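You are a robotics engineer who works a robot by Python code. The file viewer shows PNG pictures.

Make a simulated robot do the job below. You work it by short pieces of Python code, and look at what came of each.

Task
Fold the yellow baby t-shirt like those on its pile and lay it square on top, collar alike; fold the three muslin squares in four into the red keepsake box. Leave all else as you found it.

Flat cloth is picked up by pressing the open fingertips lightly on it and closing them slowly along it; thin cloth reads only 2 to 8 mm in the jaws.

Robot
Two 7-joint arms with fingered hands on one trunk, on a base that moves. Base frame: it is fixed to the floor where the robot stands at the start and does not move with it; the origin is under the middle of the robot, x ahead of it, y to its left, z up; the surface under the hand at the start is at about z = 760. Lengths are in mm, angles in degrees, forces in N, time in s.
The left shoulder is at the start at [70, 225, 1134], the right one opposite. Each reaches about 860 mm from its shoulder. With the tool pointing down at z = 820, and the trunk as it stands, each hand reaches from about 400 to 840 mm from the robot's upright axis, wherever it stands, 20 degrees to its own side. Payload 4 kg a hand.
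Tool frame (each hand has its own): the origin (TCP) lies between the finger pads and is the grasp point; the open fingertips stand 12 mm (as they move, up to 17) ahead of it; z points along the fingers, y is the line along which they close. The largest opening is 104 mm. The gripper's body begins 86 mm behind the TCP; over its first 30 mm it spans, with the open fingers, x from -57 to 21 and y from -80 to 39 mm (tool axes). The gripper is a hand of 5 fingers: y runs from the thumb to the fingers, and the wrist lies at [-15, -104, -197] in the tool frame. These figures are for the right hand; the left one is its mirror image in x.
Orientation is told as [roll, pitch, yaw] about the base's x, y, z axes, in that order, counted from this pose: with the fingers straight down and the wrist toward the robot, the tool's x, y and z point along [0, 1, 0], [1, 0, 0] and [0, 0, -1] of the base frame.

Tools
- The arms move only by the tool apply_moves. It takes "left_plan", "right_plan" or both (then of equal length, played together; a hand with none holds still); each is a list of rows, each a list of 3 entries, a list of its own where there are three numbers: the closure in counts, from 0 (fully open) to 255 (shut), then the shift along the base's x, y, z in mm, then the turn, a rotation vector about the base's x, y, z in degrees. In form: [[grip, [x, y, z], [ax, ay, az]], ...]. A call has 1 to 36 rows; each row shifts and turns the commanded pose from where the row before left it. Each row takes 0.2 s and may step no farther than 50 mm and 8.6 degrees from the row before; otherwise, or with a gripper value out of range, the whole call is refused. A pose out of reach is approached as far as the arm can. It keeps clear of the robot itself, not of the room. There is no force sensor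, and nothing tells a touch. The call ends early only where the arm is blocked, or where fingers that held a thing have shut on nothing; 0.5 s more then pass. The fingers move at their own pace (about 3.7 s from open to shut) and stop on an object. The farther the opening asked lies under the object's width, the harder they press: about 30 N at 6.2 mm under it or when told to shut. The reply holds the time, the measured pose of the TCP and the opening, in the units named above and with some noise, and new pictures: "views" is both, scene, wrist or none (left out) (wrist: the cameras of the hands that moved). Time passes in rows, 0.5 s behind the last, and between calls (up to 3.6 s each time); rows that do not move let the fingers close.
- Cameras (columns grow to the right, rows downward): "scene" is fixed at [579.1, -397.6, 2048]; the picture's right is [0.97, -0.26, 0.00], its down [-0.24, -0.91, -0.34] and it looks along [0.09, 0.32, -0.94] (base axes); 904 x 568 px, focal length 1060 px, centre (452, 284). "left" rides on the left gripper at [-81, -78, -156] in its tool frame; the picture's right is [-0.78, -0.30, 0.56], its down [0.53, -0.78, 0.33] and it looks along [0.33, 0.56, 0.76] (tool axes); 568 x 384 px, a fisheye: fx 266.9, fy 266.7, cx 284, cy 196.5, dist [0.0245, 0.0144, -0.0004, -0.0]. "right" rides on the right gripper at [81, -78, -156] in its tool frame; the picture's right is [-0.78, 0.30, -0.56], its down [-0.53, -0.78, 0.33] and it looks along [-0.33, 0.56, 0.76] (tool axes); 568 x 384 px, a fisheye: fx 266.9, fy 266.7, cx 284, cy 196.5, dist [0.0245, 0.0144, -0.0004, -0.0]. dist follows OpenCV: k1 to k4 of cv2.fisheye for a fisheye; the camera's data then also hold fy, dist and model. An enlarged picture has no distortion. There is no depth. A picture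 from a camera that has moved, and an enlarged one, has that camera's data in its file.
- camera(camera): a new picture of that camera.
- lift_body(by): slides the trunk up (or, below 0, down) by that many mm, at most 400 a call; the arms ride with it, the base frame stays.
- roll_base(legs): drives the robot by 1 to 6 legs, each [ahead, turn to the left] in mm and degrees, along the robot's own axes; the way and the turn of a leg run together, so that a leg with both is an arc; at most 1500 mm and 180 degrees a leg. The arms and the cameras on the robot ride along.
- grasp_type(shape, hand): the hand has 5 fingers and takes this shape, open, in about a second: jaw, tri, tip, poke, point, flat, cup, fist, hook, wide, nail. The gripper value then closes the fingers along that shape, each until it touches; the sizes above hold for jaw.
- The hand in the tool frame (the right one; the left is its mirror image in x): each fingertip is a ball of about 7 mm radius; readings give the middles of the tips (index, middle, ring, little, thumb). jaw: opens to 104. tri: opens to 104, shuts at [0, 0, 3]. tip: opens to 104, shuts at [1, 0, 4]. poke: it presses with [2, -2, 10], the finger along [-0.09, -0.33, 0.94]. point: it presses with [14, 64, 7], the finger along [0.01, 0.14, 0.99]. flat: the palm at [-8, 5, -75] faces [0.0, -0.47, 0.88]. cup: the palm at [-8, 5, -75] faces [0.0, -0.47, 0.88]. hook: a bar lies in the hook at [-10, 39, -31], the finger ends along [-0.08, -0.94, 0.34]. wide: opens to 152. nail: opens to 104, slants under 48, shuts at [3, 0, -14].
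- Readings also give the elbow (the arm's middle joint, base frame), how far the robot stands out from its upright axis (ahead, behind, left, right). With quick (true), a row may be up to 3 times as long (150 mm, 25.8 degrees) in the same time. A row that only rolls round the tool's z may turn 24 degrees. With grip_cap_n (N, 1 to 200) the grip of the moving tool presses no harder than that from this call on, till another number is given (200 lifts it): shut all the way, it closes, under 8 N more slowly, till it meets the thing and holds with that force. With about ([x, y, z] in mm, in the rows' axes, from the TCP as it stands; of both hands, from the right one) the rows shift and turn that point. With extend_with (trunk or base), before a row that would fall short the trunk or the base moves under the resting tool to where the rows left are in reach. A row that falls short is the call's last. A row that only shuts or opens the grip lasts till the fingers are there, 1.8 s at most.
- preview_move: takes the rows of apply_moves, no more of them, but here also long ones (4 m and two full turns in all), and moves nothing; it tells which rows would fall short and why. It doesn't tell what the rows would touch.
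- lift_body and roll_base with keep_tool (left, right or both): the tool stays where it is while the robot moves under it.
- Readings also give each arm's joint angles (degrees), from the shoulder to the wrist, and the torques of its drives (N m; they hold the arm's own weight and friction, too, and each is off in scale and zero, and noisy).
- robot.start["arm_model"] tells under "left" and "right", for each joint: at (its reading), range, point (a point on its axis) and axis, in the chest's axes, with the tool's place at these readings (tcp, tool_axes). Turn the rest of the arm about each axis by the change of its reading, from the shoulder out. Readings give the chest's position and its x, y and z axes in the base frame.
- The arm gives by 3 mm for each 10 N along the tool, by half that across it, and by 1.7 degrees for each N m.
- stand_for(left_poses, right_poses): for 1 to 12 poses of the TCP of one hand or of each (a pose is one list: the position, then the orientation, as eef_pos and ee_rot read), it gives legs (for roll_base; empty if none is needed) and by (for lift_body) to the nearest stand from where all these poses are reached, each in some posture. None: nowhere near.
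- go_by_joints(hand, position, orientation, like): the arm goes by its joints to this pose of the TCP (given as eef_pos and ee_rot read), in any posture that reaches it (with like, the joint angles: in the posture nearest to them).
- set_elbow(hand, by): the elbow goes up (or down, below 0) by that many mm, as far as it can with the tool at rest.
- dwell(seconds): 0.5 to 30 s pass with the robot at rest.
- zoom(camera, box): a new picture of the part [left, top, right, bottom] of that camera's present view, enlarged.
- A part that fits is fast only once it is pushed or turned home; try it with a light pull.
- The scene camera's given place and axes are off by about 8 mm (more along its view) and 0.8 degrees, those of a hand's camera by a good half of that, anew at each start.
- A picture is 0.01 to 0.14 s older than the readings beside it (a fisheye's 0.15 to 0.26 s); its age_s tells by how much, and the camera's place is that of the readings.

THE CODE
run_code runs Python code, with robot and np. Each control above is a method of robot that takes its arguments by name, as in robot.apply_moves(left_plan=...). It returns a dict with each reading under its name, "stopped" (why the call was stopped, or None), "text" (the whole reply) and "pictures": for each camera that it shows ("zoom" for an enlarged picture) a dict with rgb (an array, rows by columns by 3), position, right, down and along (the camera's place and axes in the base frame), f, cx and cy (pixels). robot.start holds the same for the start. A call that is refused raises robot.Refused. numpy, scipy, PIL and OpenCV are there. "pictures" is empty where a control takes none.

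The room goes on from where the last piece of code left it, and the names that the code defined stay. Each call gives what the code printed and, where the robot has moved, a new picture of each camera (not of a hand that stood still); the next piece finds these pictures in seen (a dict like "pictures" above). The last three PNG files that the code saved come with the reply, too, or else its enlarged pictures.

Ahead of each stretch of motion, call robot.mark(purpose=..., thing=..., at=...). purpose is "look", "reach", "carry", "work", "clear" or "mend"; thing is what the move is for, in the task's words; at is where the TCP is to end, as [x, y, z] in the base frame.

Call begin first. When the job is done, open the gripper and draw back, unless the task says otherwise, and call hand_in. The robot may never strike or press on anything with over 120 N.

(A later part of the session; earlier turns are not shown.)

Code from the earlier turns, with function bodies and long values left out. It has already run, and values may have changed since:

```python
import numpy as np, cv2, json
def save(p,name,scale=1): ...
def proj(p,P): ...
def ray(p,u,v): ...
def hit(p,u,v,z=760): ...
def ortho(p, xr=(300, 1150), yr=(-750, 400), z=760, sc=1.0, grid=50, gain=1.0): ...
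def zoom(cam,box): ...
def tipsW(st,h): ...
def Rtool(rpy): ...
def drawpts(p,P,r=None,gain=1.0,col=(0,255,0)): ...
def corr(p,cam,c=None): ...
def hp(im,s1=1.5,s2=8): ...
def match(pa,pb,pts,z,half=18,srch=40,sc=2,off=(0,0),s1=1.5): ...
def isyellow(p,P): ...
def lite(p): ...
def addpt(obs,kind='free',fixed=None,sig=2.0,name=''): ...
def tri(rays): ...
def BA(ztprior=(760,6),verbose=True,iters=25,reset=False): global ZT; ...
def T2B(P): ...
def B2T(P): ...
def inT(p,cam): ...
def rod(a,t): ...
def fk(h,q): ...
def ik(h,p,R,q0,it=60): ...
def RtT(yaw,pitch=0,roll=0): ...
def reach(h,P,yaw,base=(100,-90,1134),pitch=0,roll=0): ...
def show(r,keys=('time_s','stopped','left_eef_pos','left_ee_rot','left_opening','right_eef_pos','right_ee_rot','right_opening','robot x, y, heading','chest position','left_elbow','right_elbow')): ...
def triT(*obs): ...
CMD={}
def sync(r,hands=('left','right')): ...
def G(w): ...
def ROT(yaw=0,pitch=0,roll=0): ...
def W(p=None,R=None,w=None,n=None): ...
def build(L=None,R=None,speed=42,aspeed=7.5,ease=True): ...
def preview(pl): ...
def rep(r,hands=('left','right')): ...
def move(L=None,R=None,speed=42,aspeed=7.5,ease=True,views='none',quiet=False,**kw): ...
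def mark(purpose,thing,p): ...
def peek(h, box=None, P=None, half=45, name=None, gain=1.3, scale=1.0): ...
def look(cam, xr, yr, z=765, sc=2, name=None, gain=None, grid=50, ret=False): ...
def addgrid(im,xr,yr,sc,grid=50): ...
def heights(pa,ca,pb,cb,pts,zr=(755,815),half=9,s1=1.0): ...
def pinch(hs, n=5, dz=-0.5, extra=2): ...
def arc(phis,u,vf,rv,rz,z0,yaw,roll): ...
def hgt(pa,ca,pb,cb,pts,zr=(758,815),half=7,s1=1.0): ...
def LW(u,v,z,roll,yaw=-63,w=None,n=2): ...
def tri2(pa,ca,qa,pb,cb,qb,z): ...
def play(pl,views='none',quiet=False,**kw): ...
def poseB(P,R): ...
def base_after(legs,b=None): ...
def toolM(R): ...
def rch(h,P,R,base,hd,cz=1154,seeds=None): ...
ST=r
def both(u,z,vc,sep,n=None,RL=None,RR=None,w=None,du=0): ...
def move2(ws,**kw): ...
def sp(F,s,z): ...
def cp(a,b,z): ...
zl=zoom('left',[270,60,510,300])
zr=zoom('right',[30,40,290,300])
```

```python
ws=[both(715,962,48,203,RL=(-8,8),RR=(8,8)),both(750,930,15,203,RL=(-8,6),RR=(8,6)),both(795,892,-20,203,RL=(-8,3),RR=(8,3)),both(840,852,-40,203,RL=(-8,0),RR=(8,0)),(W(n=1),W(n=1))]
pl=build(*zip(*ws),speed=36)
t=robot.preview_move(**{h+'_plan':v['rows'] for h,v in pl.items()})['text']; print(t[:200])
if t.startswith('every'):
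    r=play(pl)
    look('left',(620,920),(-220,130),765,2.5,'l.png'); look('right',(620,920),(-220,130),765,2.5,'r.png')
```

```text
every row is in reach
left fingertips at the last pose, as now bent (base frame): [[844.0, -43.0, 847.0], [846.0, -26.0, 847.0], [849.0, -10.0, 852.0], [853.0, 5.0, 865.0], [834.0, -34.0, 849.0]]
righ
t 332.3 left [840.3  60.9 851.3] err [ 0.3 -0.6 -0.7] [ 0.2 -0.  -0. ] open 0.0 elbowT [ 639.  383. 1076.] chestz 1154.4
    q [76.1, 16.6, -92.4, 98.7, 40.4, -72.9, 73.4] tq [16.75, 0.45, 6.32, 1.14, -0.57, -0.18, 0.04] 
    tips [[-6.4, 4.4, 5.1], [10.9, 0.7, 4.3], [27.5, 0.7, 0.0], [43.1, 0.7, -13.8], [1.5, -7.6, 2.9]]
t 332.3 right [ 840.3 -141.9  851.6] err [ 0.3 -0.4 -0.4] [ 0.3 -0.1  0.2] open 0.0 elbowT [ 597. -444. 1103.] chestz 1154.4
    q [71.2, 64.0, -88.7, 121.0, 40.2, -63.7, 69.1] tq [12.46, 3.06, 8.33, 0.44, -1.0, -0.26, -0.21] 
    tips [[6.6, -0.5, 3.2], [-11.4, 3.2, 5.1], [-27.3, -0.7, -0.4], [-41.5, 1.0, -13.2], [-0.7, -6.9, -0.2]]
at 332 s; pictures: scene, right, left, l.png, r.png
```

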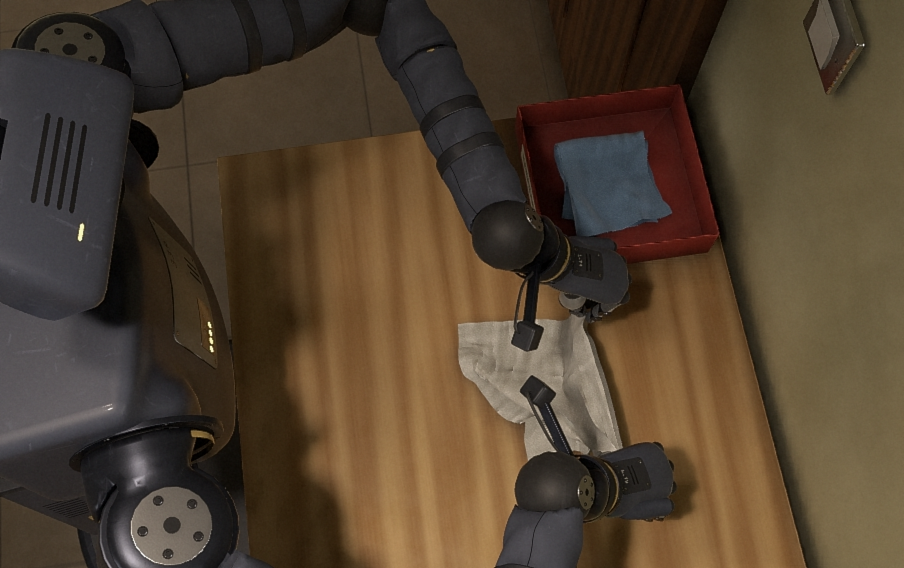

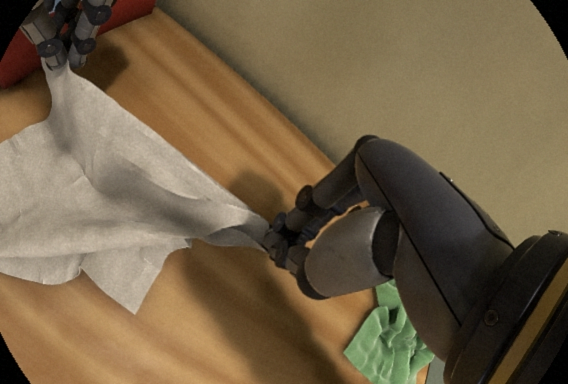

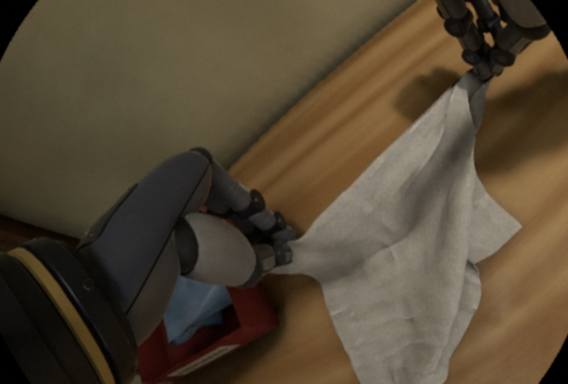

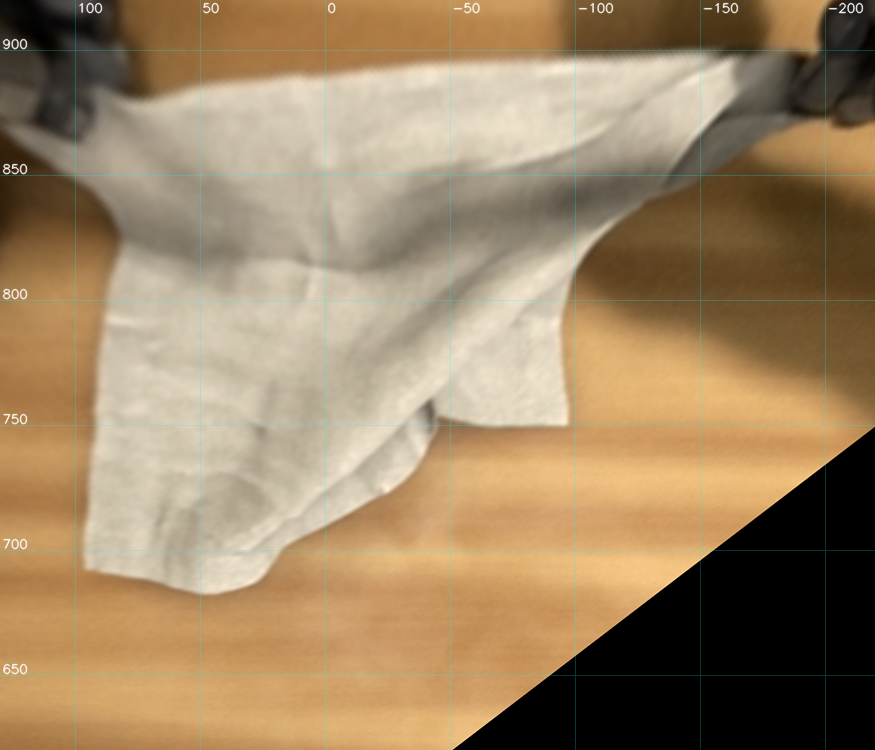

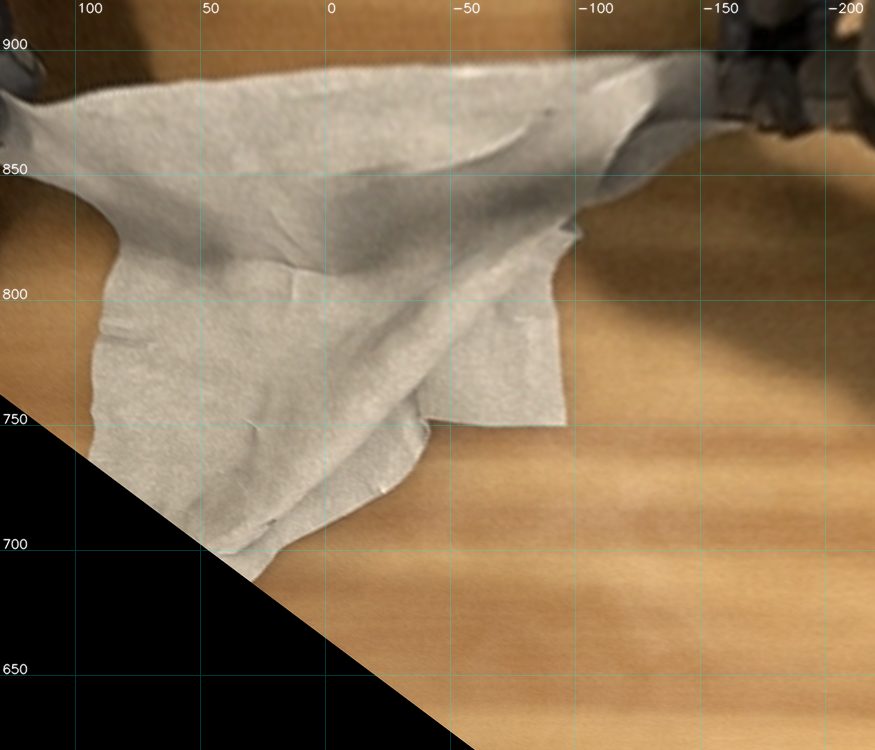

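```python
print({h:(np.round(CMD[h]['p'],1),np.round(CMD[h]['R'].as_euler('xyz',degrees=True),1),CMD[h]['g']) for h in CMD})
zs=look('scene',(640,920),(-200,140),765,2.5,'s.png')
zl=peek('left',P=(800,-80,790),half=90,name='l.png',gain=1.6,scale=1.6)
zr=peek('right',P=(800,-80,790),half=100,name='r.png',gain=1.15,scale=1.6)
import datetime
```

```text
{'left': (array([840. ,  61.5, 852. ]), array([ 0.,  0., -8.]), 255), 'right': (array([ 840. , -141.5,  852. ]), array([0., 0., 8.]), 255)}
at 332 s; pictures: s.png, l.png, r.png
```

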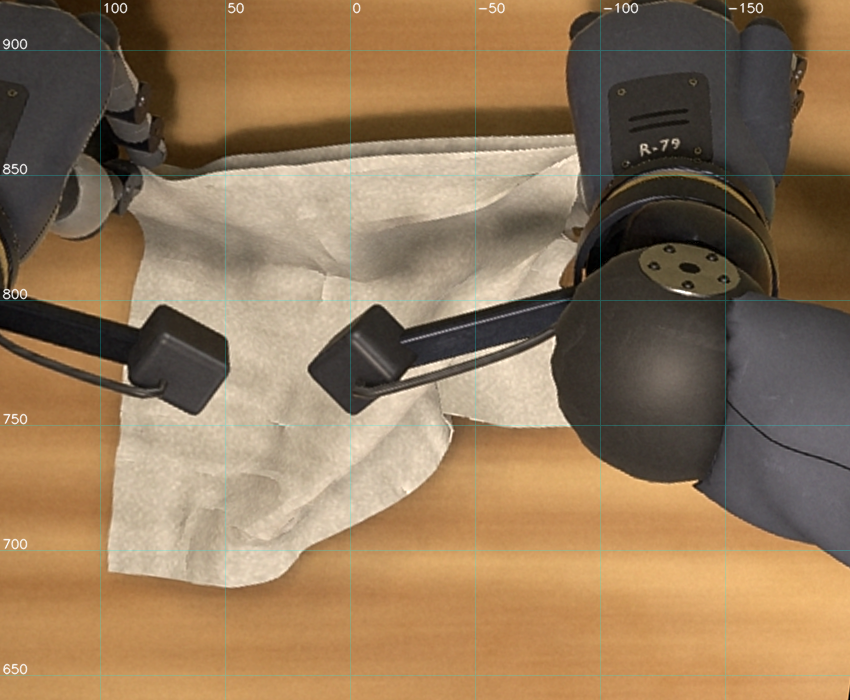

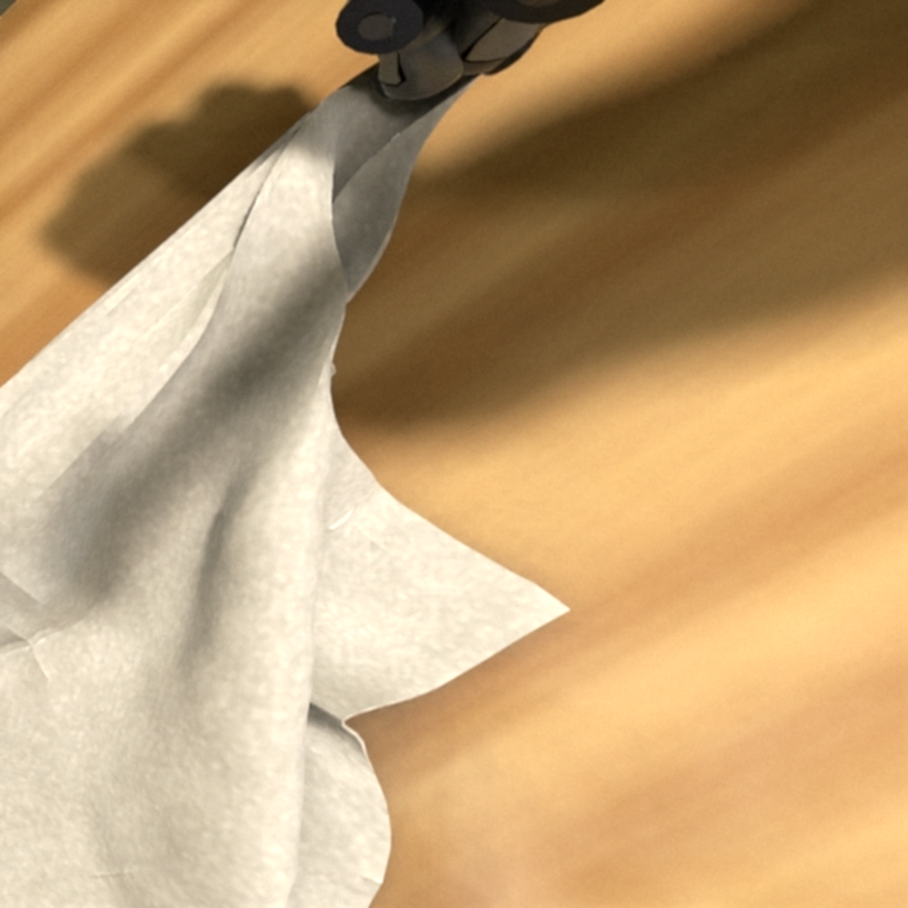

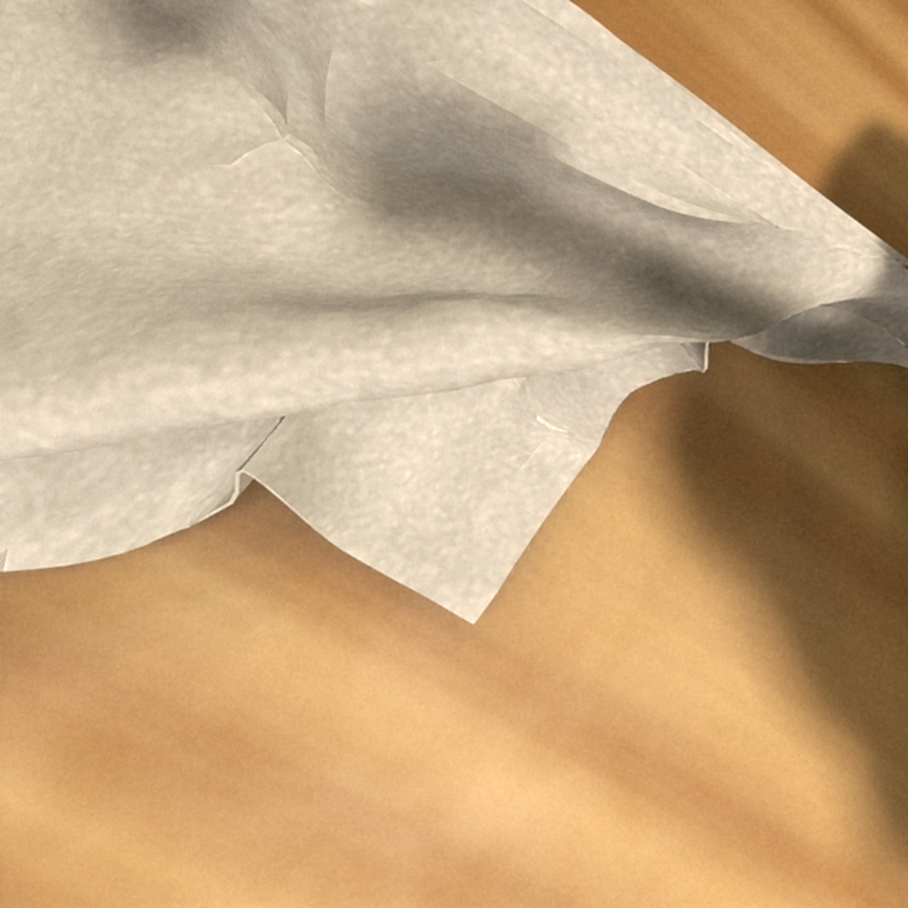

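```python
mark('work','white muslin square',(955,58,784))
ws=[both(885,838,-42,203),both(925,812,-44,203),both(955,784,-44,203),(W(n=1),W(n=1))]
pl=build(*zip(*ws),speed=30)
t=robot.preview_move(**{h+'_plan':v['rows'] for h,v in pl.items()})['text']; print(t[:100])
if t.startswith('every'):
    r=play(pl)
    look('left',(700,1020),(-220,130),765,2.5,'l.png'); look('right',(700,1020),(-220,130),765,2.5,'r.png'); look('scene',(700,1020),(-220,130),765,2.5,'s.png')
```

```text
every row is in reach
left fingertips at the last pose, as now bent (base frame): [[958.0, -61.0, 77
t 333.7 left [955.   56.7 783.7] err [-0.  -0.8 -0.3] [ 0.1  0.1 -0.1] open 0.0 elbowT [ 650.  310. 1049.] chestz 1154.4
    q [71.4, 3.7, -92.2, 61.4, 44.3, -54.0, 56.3] tq [18.54, -0.46, 4.83, 1.01, -0.48, 0.22, 0.08] 
    tips [[-6.4, 4.4, 5.1], [11.2, 1.9, 5.7], [27.5, 0.7, 0.0], [43.1, 0.7, -13.8], [1.5, -7.6, 2.9]]
t 333.7 right [ 955.2 -145.6  784.4] err [ 0.2 -0.1  0.4] [0.3 0.  0.1] open 0.0 elbowT [ 648. -390. 1075.] chestz 1154.4
    q [69.6, 50.3, -91.2, 89.8, 44.5, -48.4, 58.1] tq [16.22, 3.8, 9.36, 0.21, -0.78, -0.01, -0.2] 
    tips [[6.6, -0.5, 3.2], [-11.4, 3.2, 5.1], [-27.3, -0.7, -0.4], [-41.5, 1.0, -13.2], [-0.7, -6.9, -0.2]]
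at 334 s; pictures: scene, right, left, l.png, r.png, s.png
```

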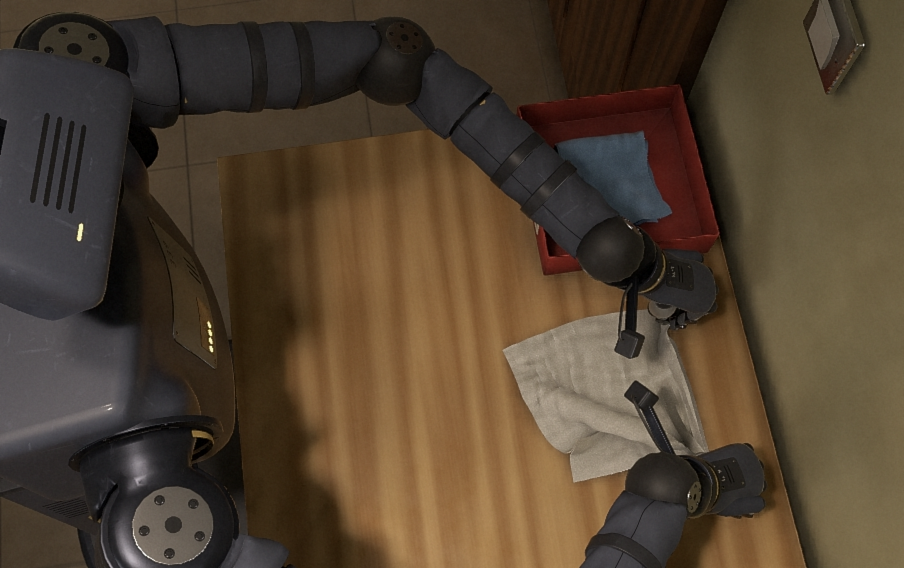

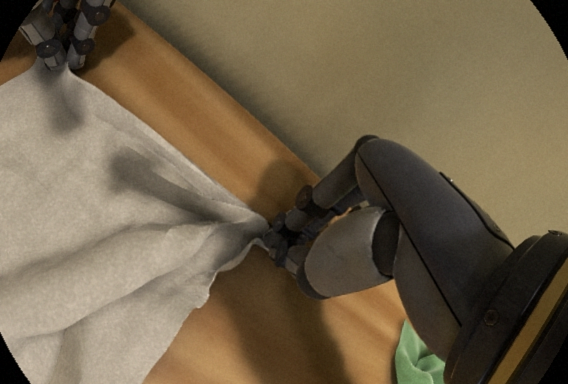

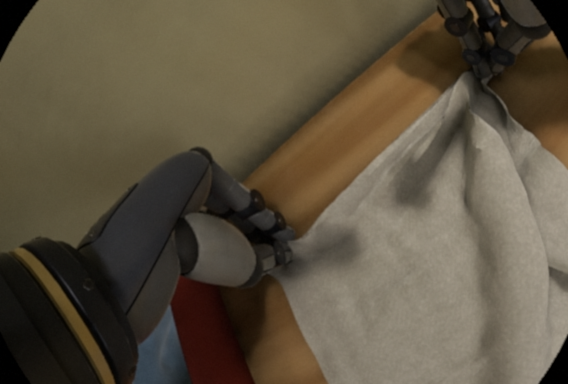

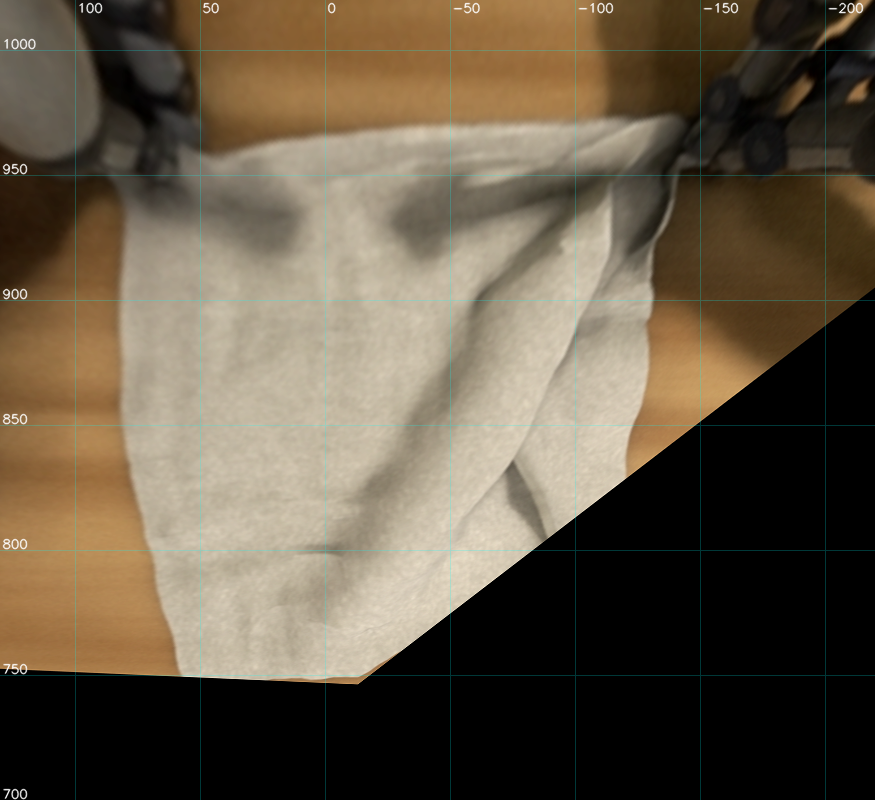

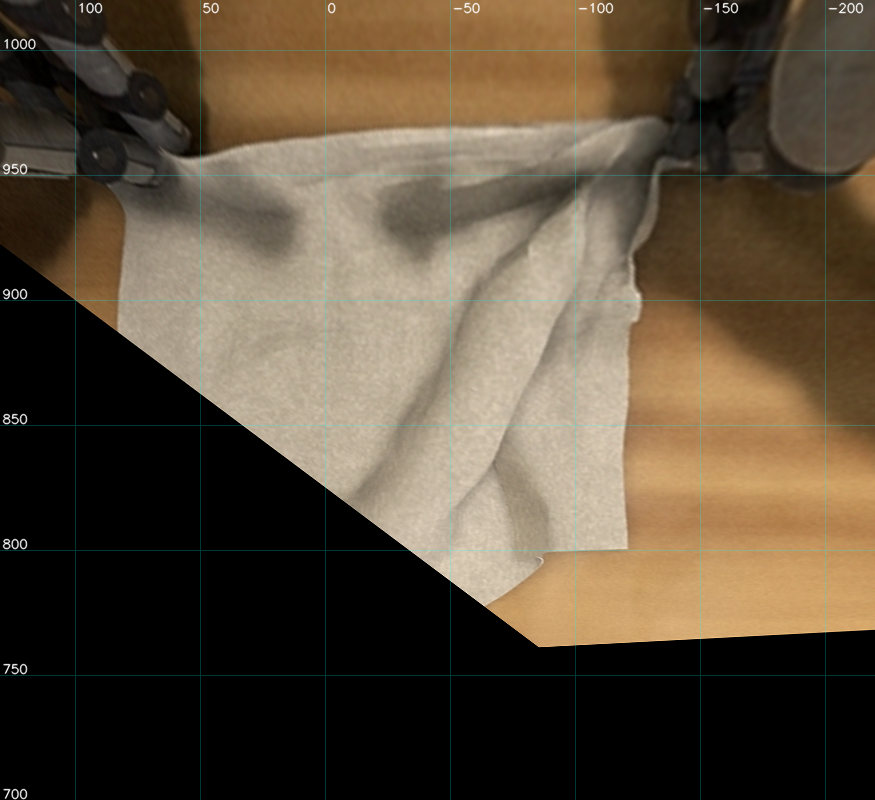

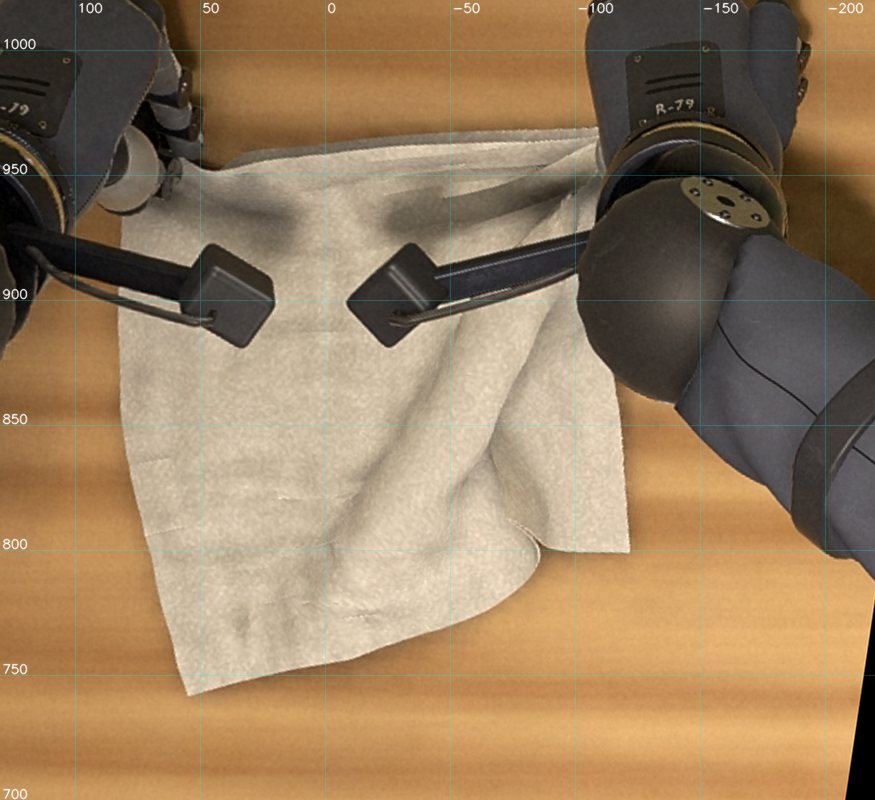

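```python
zl=peek('left',P=(955,-125,775),half=50,name='l.png',gain=1.9,scale=1.6)
zr=peek('right',P=(955,40,775),half=50,name='r.png',gain=1.4,scale=1.6)
zs=peek('scene',P=(960,-20,775),half=50,name='s.png',gain=1.6,scale=1.4)
```

```text
at 334 s; pictures: l.png, r.png, s.png
```

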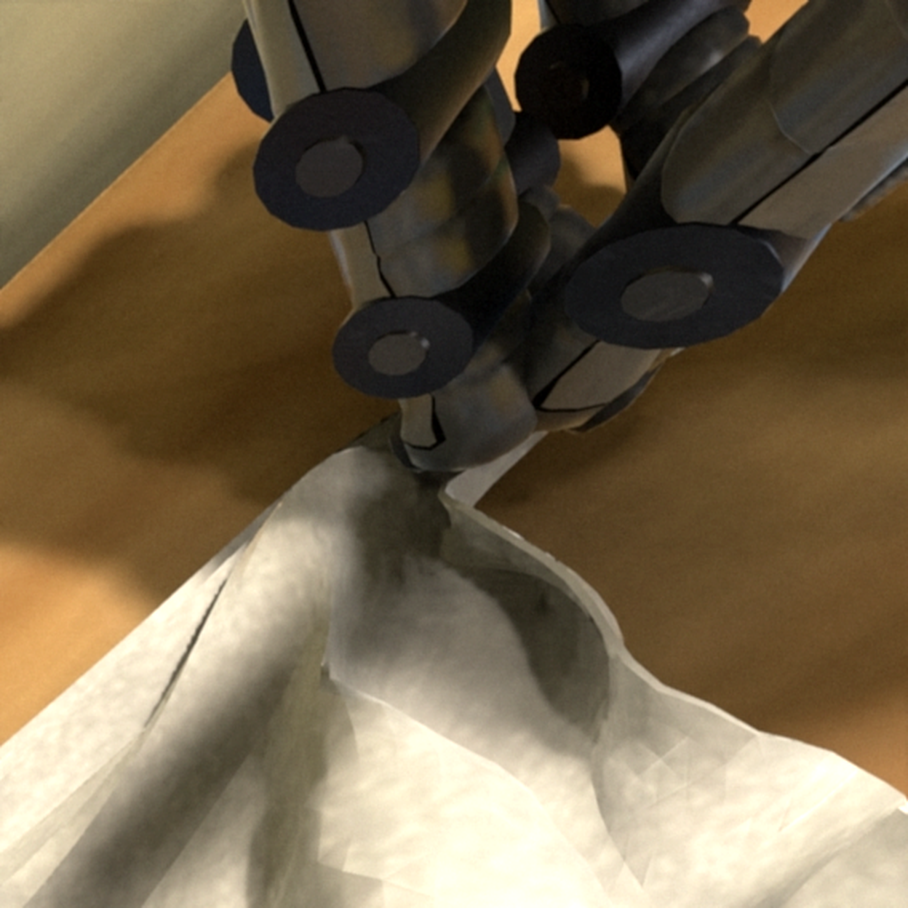

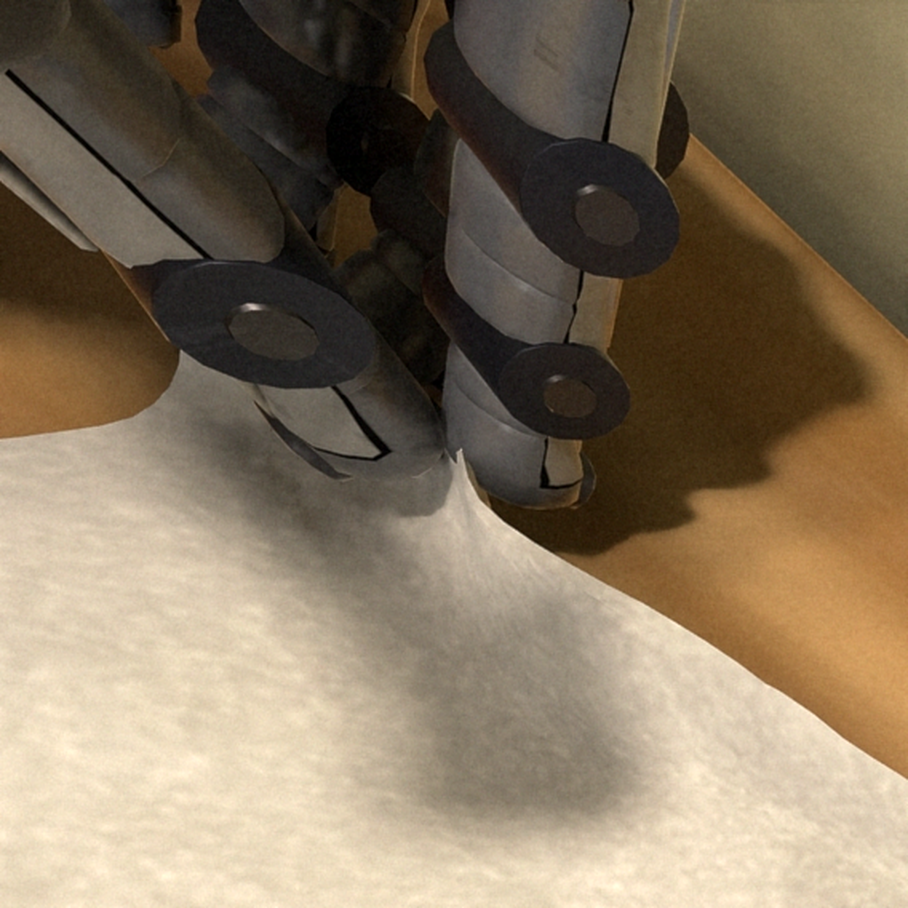

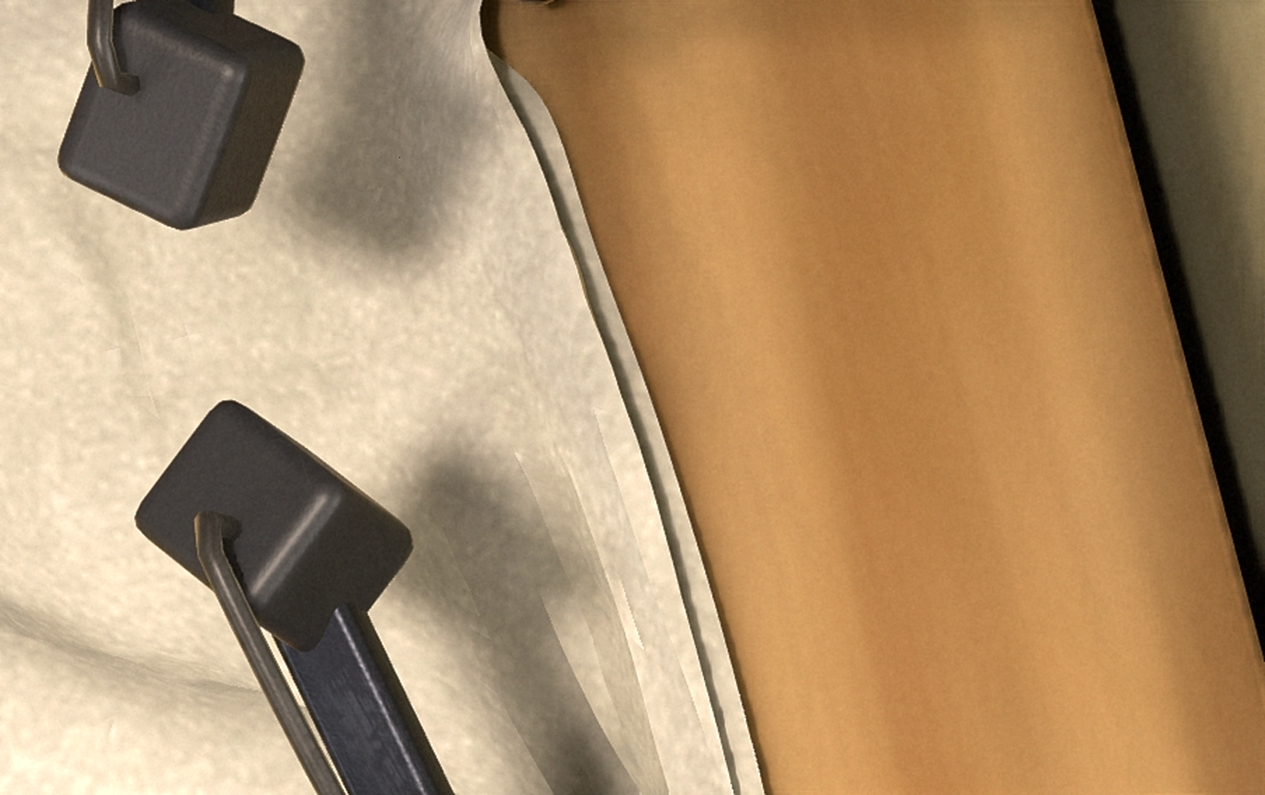

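```python
mark('work','white muslin square',(918,57,777.5))
r=move2([both(950,797,-44,203),both(934,787,-44,203),both(918,777.5,-44,203)],speed=16,quiet=True)
mark('clear','white muslin square',(905,-150,815))
r=move(R=[W(w=26,n=1)],quiet=True)
print(ST['right_opening'])
r=move(R=[W((915,-148,800),n=2),W((880,-140,825),(4,0),n=2),W(n=1)])
look('left',(700,1020),(-220,130),765,2.5,'l.png'); look('right',(700,1020),(-220,130),765,2.5,'r.png'); look('scene',(700,1020),(-220,130),765,2.5,'s.png')
```

```text
30.9
t 337.7 right [ 880.  -140.6  825.2] err [ 0.  -0.6  0.2] [ 0.3 -0.3  0.4] open 25.4 elbowT [ 619. -424. 1090.] chestz 1154.7
    q [69.9, 58.5, -89.6, 111.2, 38.2, -61.5, 71.0] tq [14.34, 2.98, 9.3, 0.54, -0.53, 0.15, -0.19] 
    tips [[5.9, 20.3, 3.1], [-11.5, 20.3, 4.4], [-26.9, 21.1, 0.5], [-41.6, 22.9, -11.8], [0.2, -21.2, 3.4]]
at 338 s; pictures: scene, right, left, l.png, r.png, s.png
```

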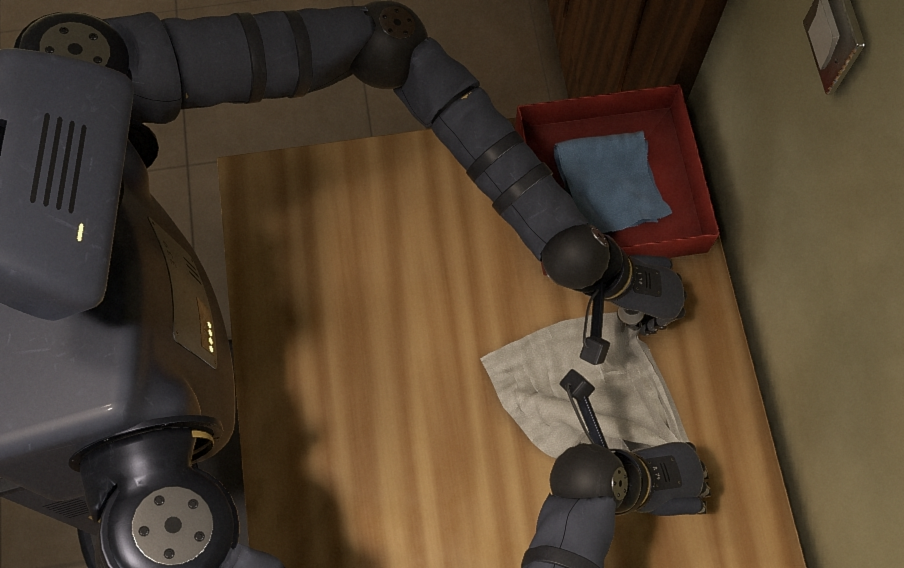

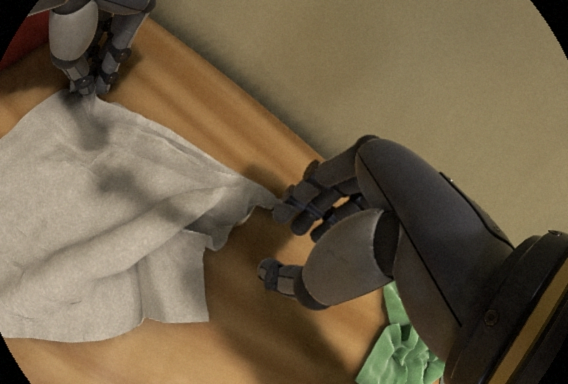

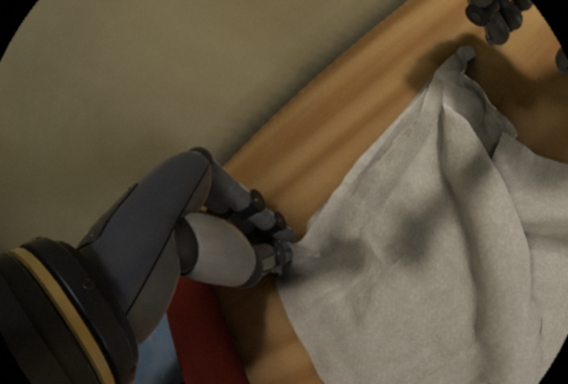

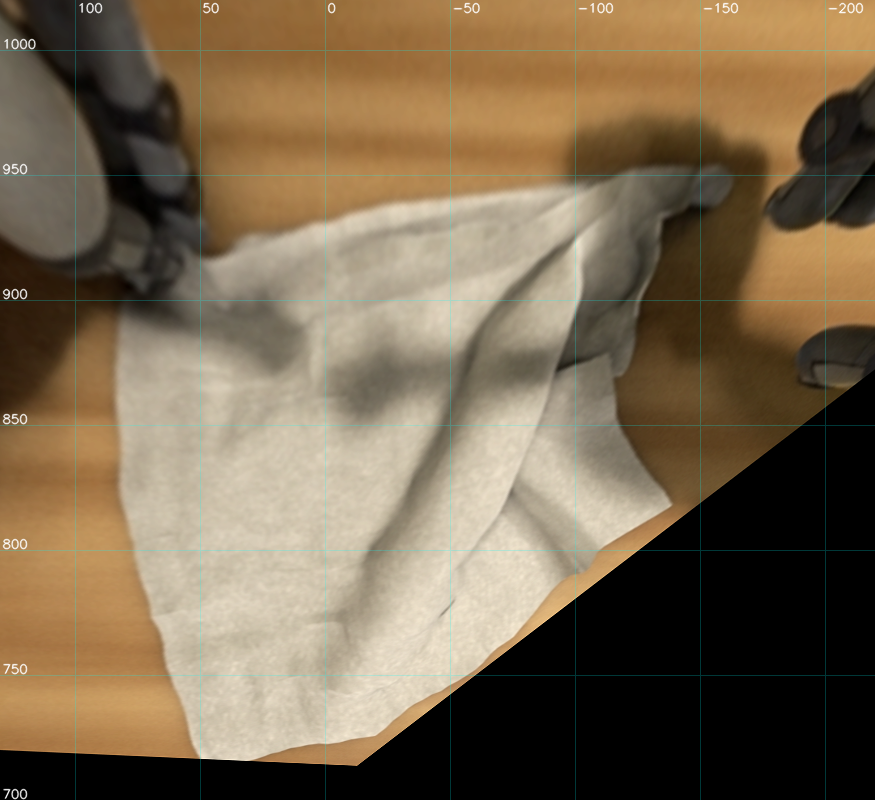

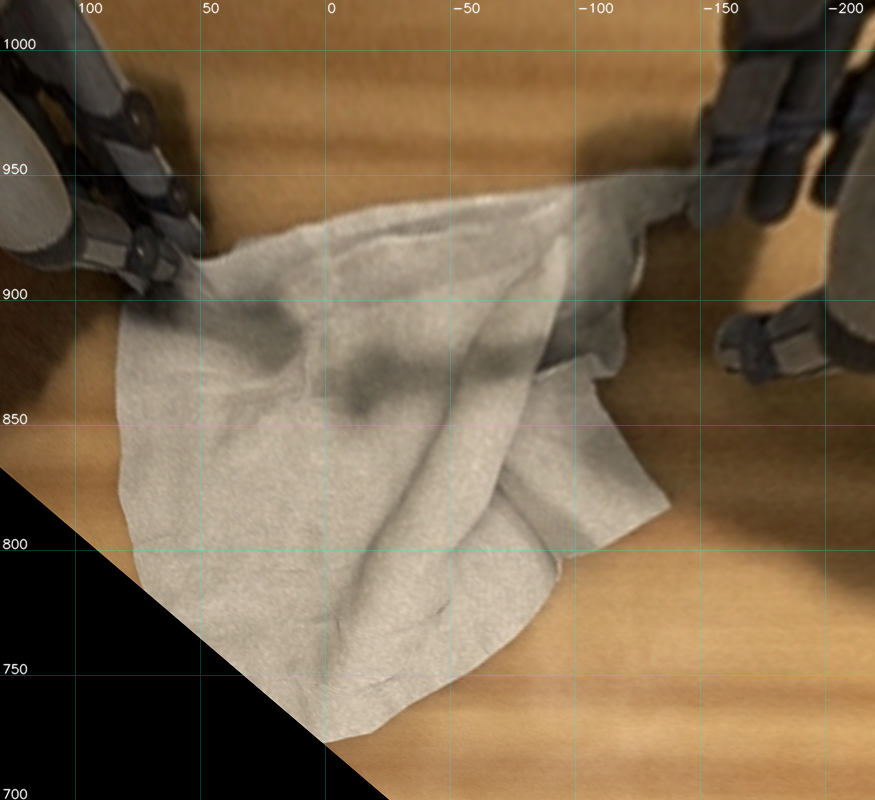

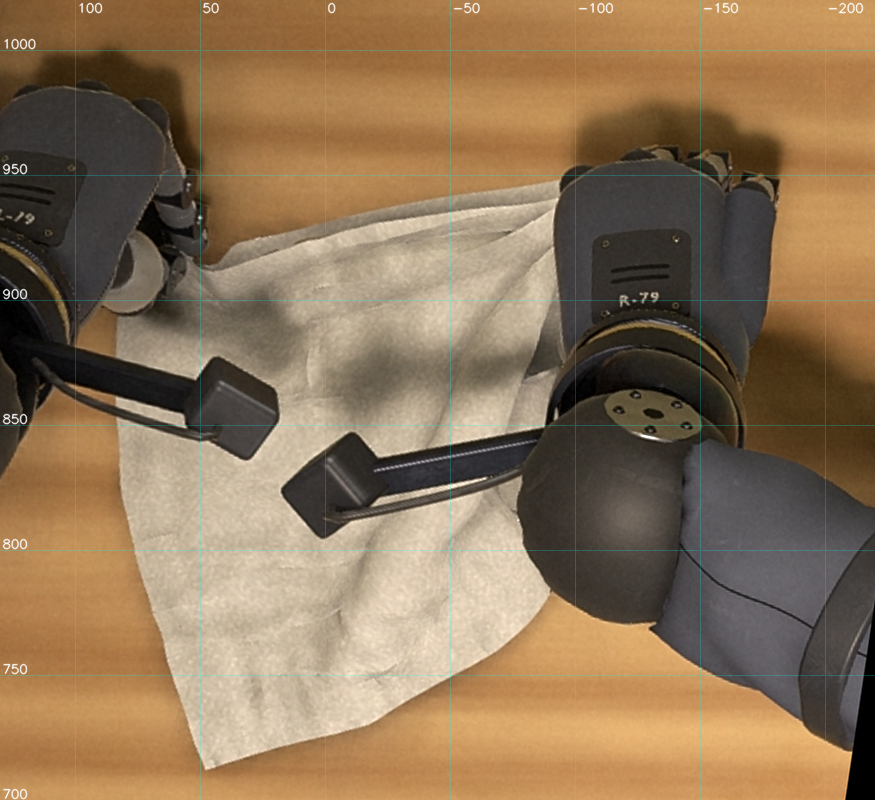

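```python
mark('reach','white muslin square',(834,-106,771.8))
r=move(R=[W((842,-112,800),(26,-0.6)),W((834,-106,781),(30,-0.6),n=1.5),W((834,-106,771.6),n=2)],quiet=True)
mark('work','white muslin square',(734,-150,771.8))
r=move(R=[W((790,-128,771.6),(15,-0.6),n=3),W((734,-150,771.6),(0,-0.6),n=4),W(n=1)])
look('left',(660,1000),(-220,130),765,2.4,'l.png'); look('right',(660,1000),(-220,130),765,2.4,'r.png'); look('scene',(660,1000),(-220,130),765,2.4,'s.png')
```

```text
t 341.3 right [ 734.1 -151.   772.6] err [ 0.1 -1.   1. ] [ 0.4 -0.3  0.4] open 26.5 elbowT [ 563. -457. 1064.] chestz 1154.4
    q [52.8, 66.7, -93.2, 133.4, 12.9, -71.4, 92.6] tq [7.6, 5.29, 6.0, 2.0, -0.3, -0.05, -0.16] 
    tips [[5.9, 20.3, 3.1], [-11.5, 20.3, 4.4], [-26.9, 21.1, 0.5], [-41.6, 22.9, -11.8], [0.2, -21.2, 3.4]]
at 341 s; pictures: scene, right, l.png, r.png, s.png
```

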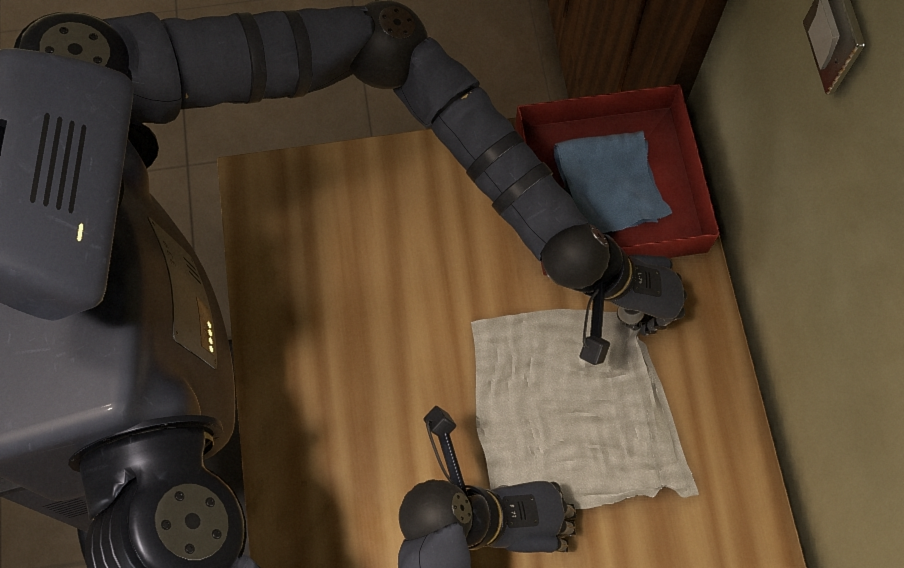

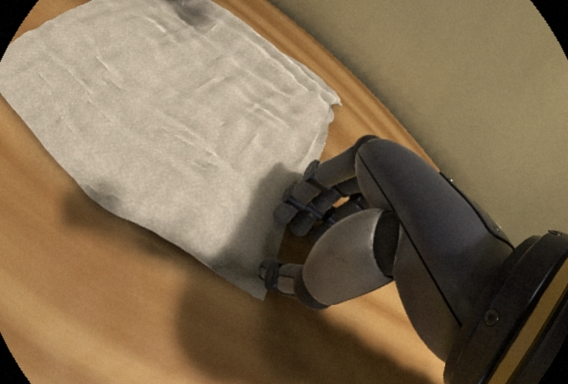

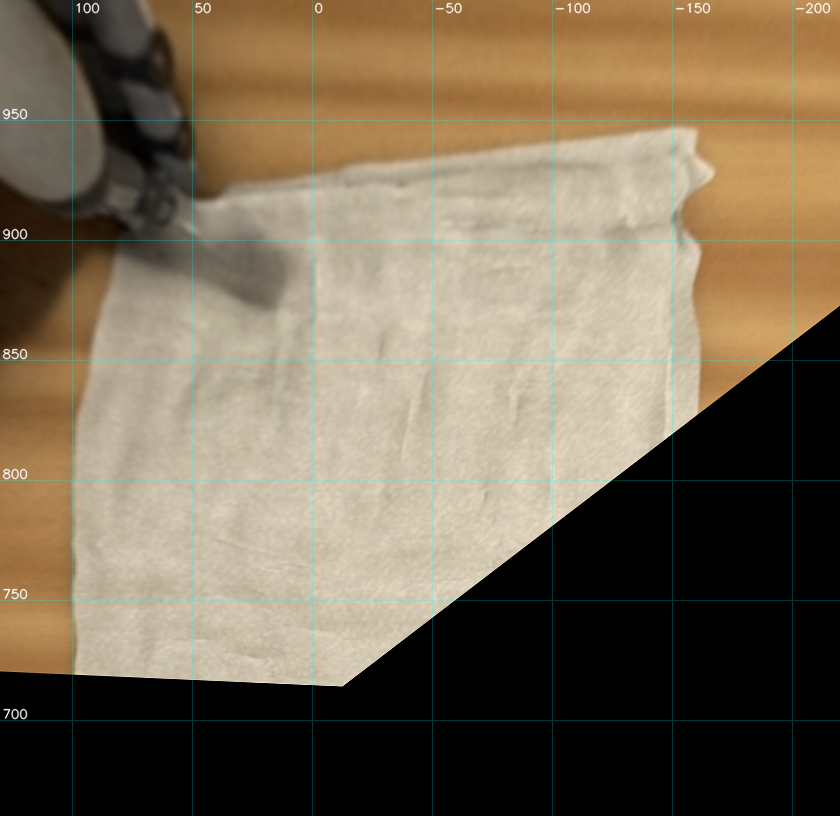

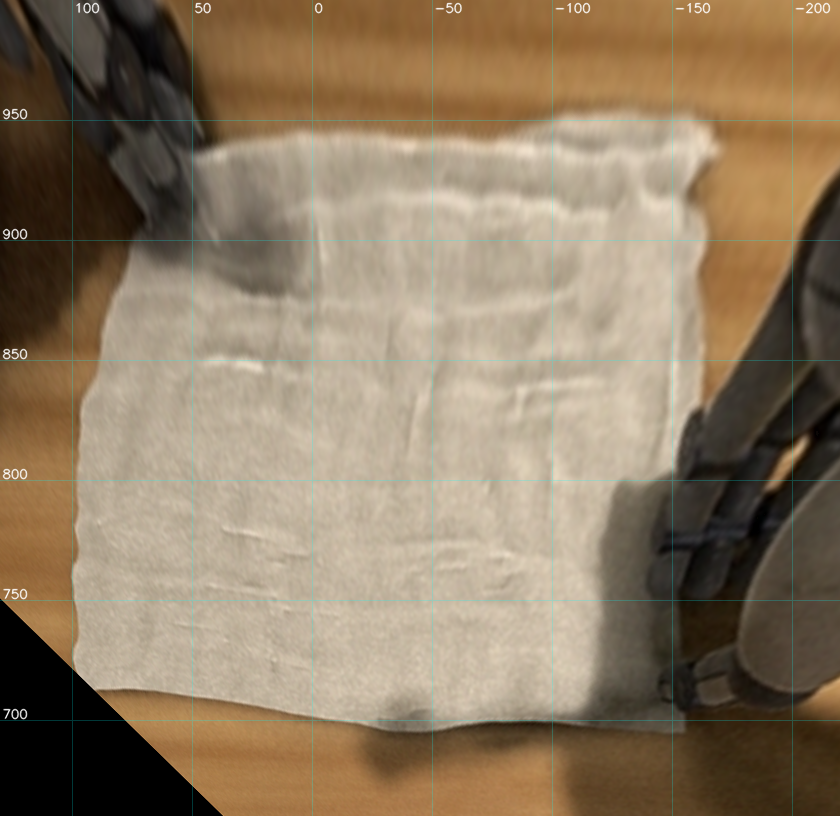

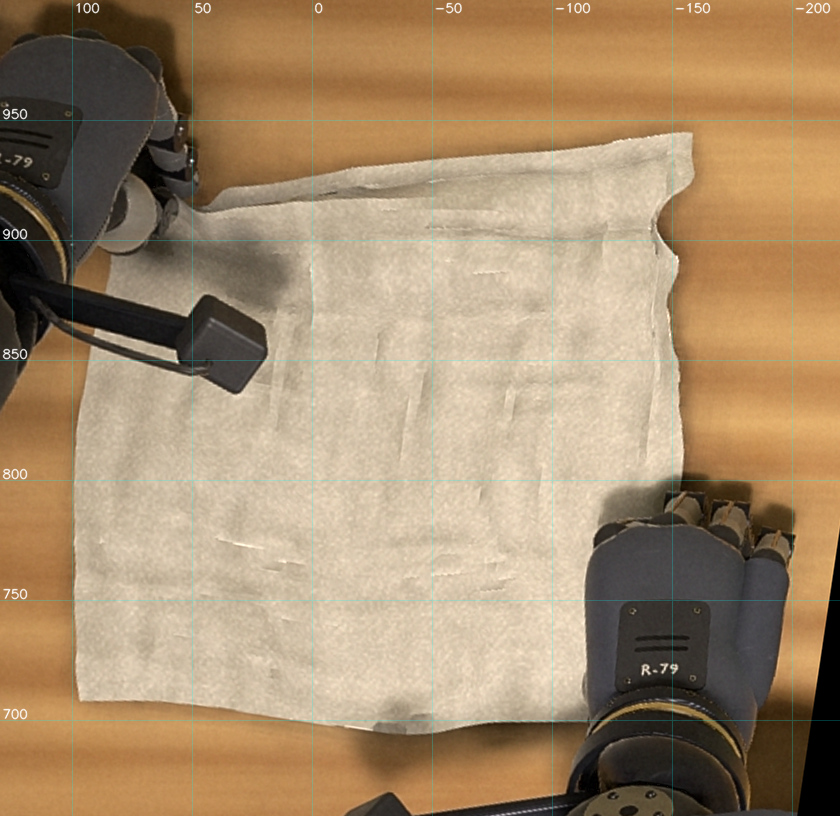

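```python
mark('clear','white muslin square',(908,55,810))
pl=build(L=[W((908,55,810),(-8,-22),n=3),W(n=1)])
t=robot.preview_move(**{h+'_plan':v['rows'] for h,v in pl.items()})['text']; print(t[:100])
if t.startswith('every'):
    r=play(pl)
    zl=peek('left',P=(915,55,790),half=60,name='l.png',gain=1.9,scale=1.5)
    zr=peek('right',P=(915,55,790),half=35,name='r.png',gain=1.4,scale=1.5)
    zs=peek('scene',P=(915,55,790),half=45,name='s.png',gain=1.6,scale=1.2)
```

```text
every row is in reach
left fingertips at the last pose, as now bent (base frame): [[912.0, -58.0, 80
t 342.7 left [907.9  54.8 809.9] err [-0.1 -0.2 -0.1] [0.  0.2 0. ] open 0.0 elbowT [ 624.  373. 1024.] chestz 1153.9
    q [66.7, 15.1, -96.3, 90.4, 6.4, -60.9, 86.0] tq [16.65, -1.15, 6.31, 2.25, -0.57, 0.14, 0.06] 
    tips [[-6.4, 4.4, 5.1], [11.3, 1.4, 3.5], [27.5, 0.7, 0.0], [43.1, 0.7, -13.8], [1.5, -7.6, 2.9]]
at 343 s; pictures: scene, left, l.png, r.png, s.png
```

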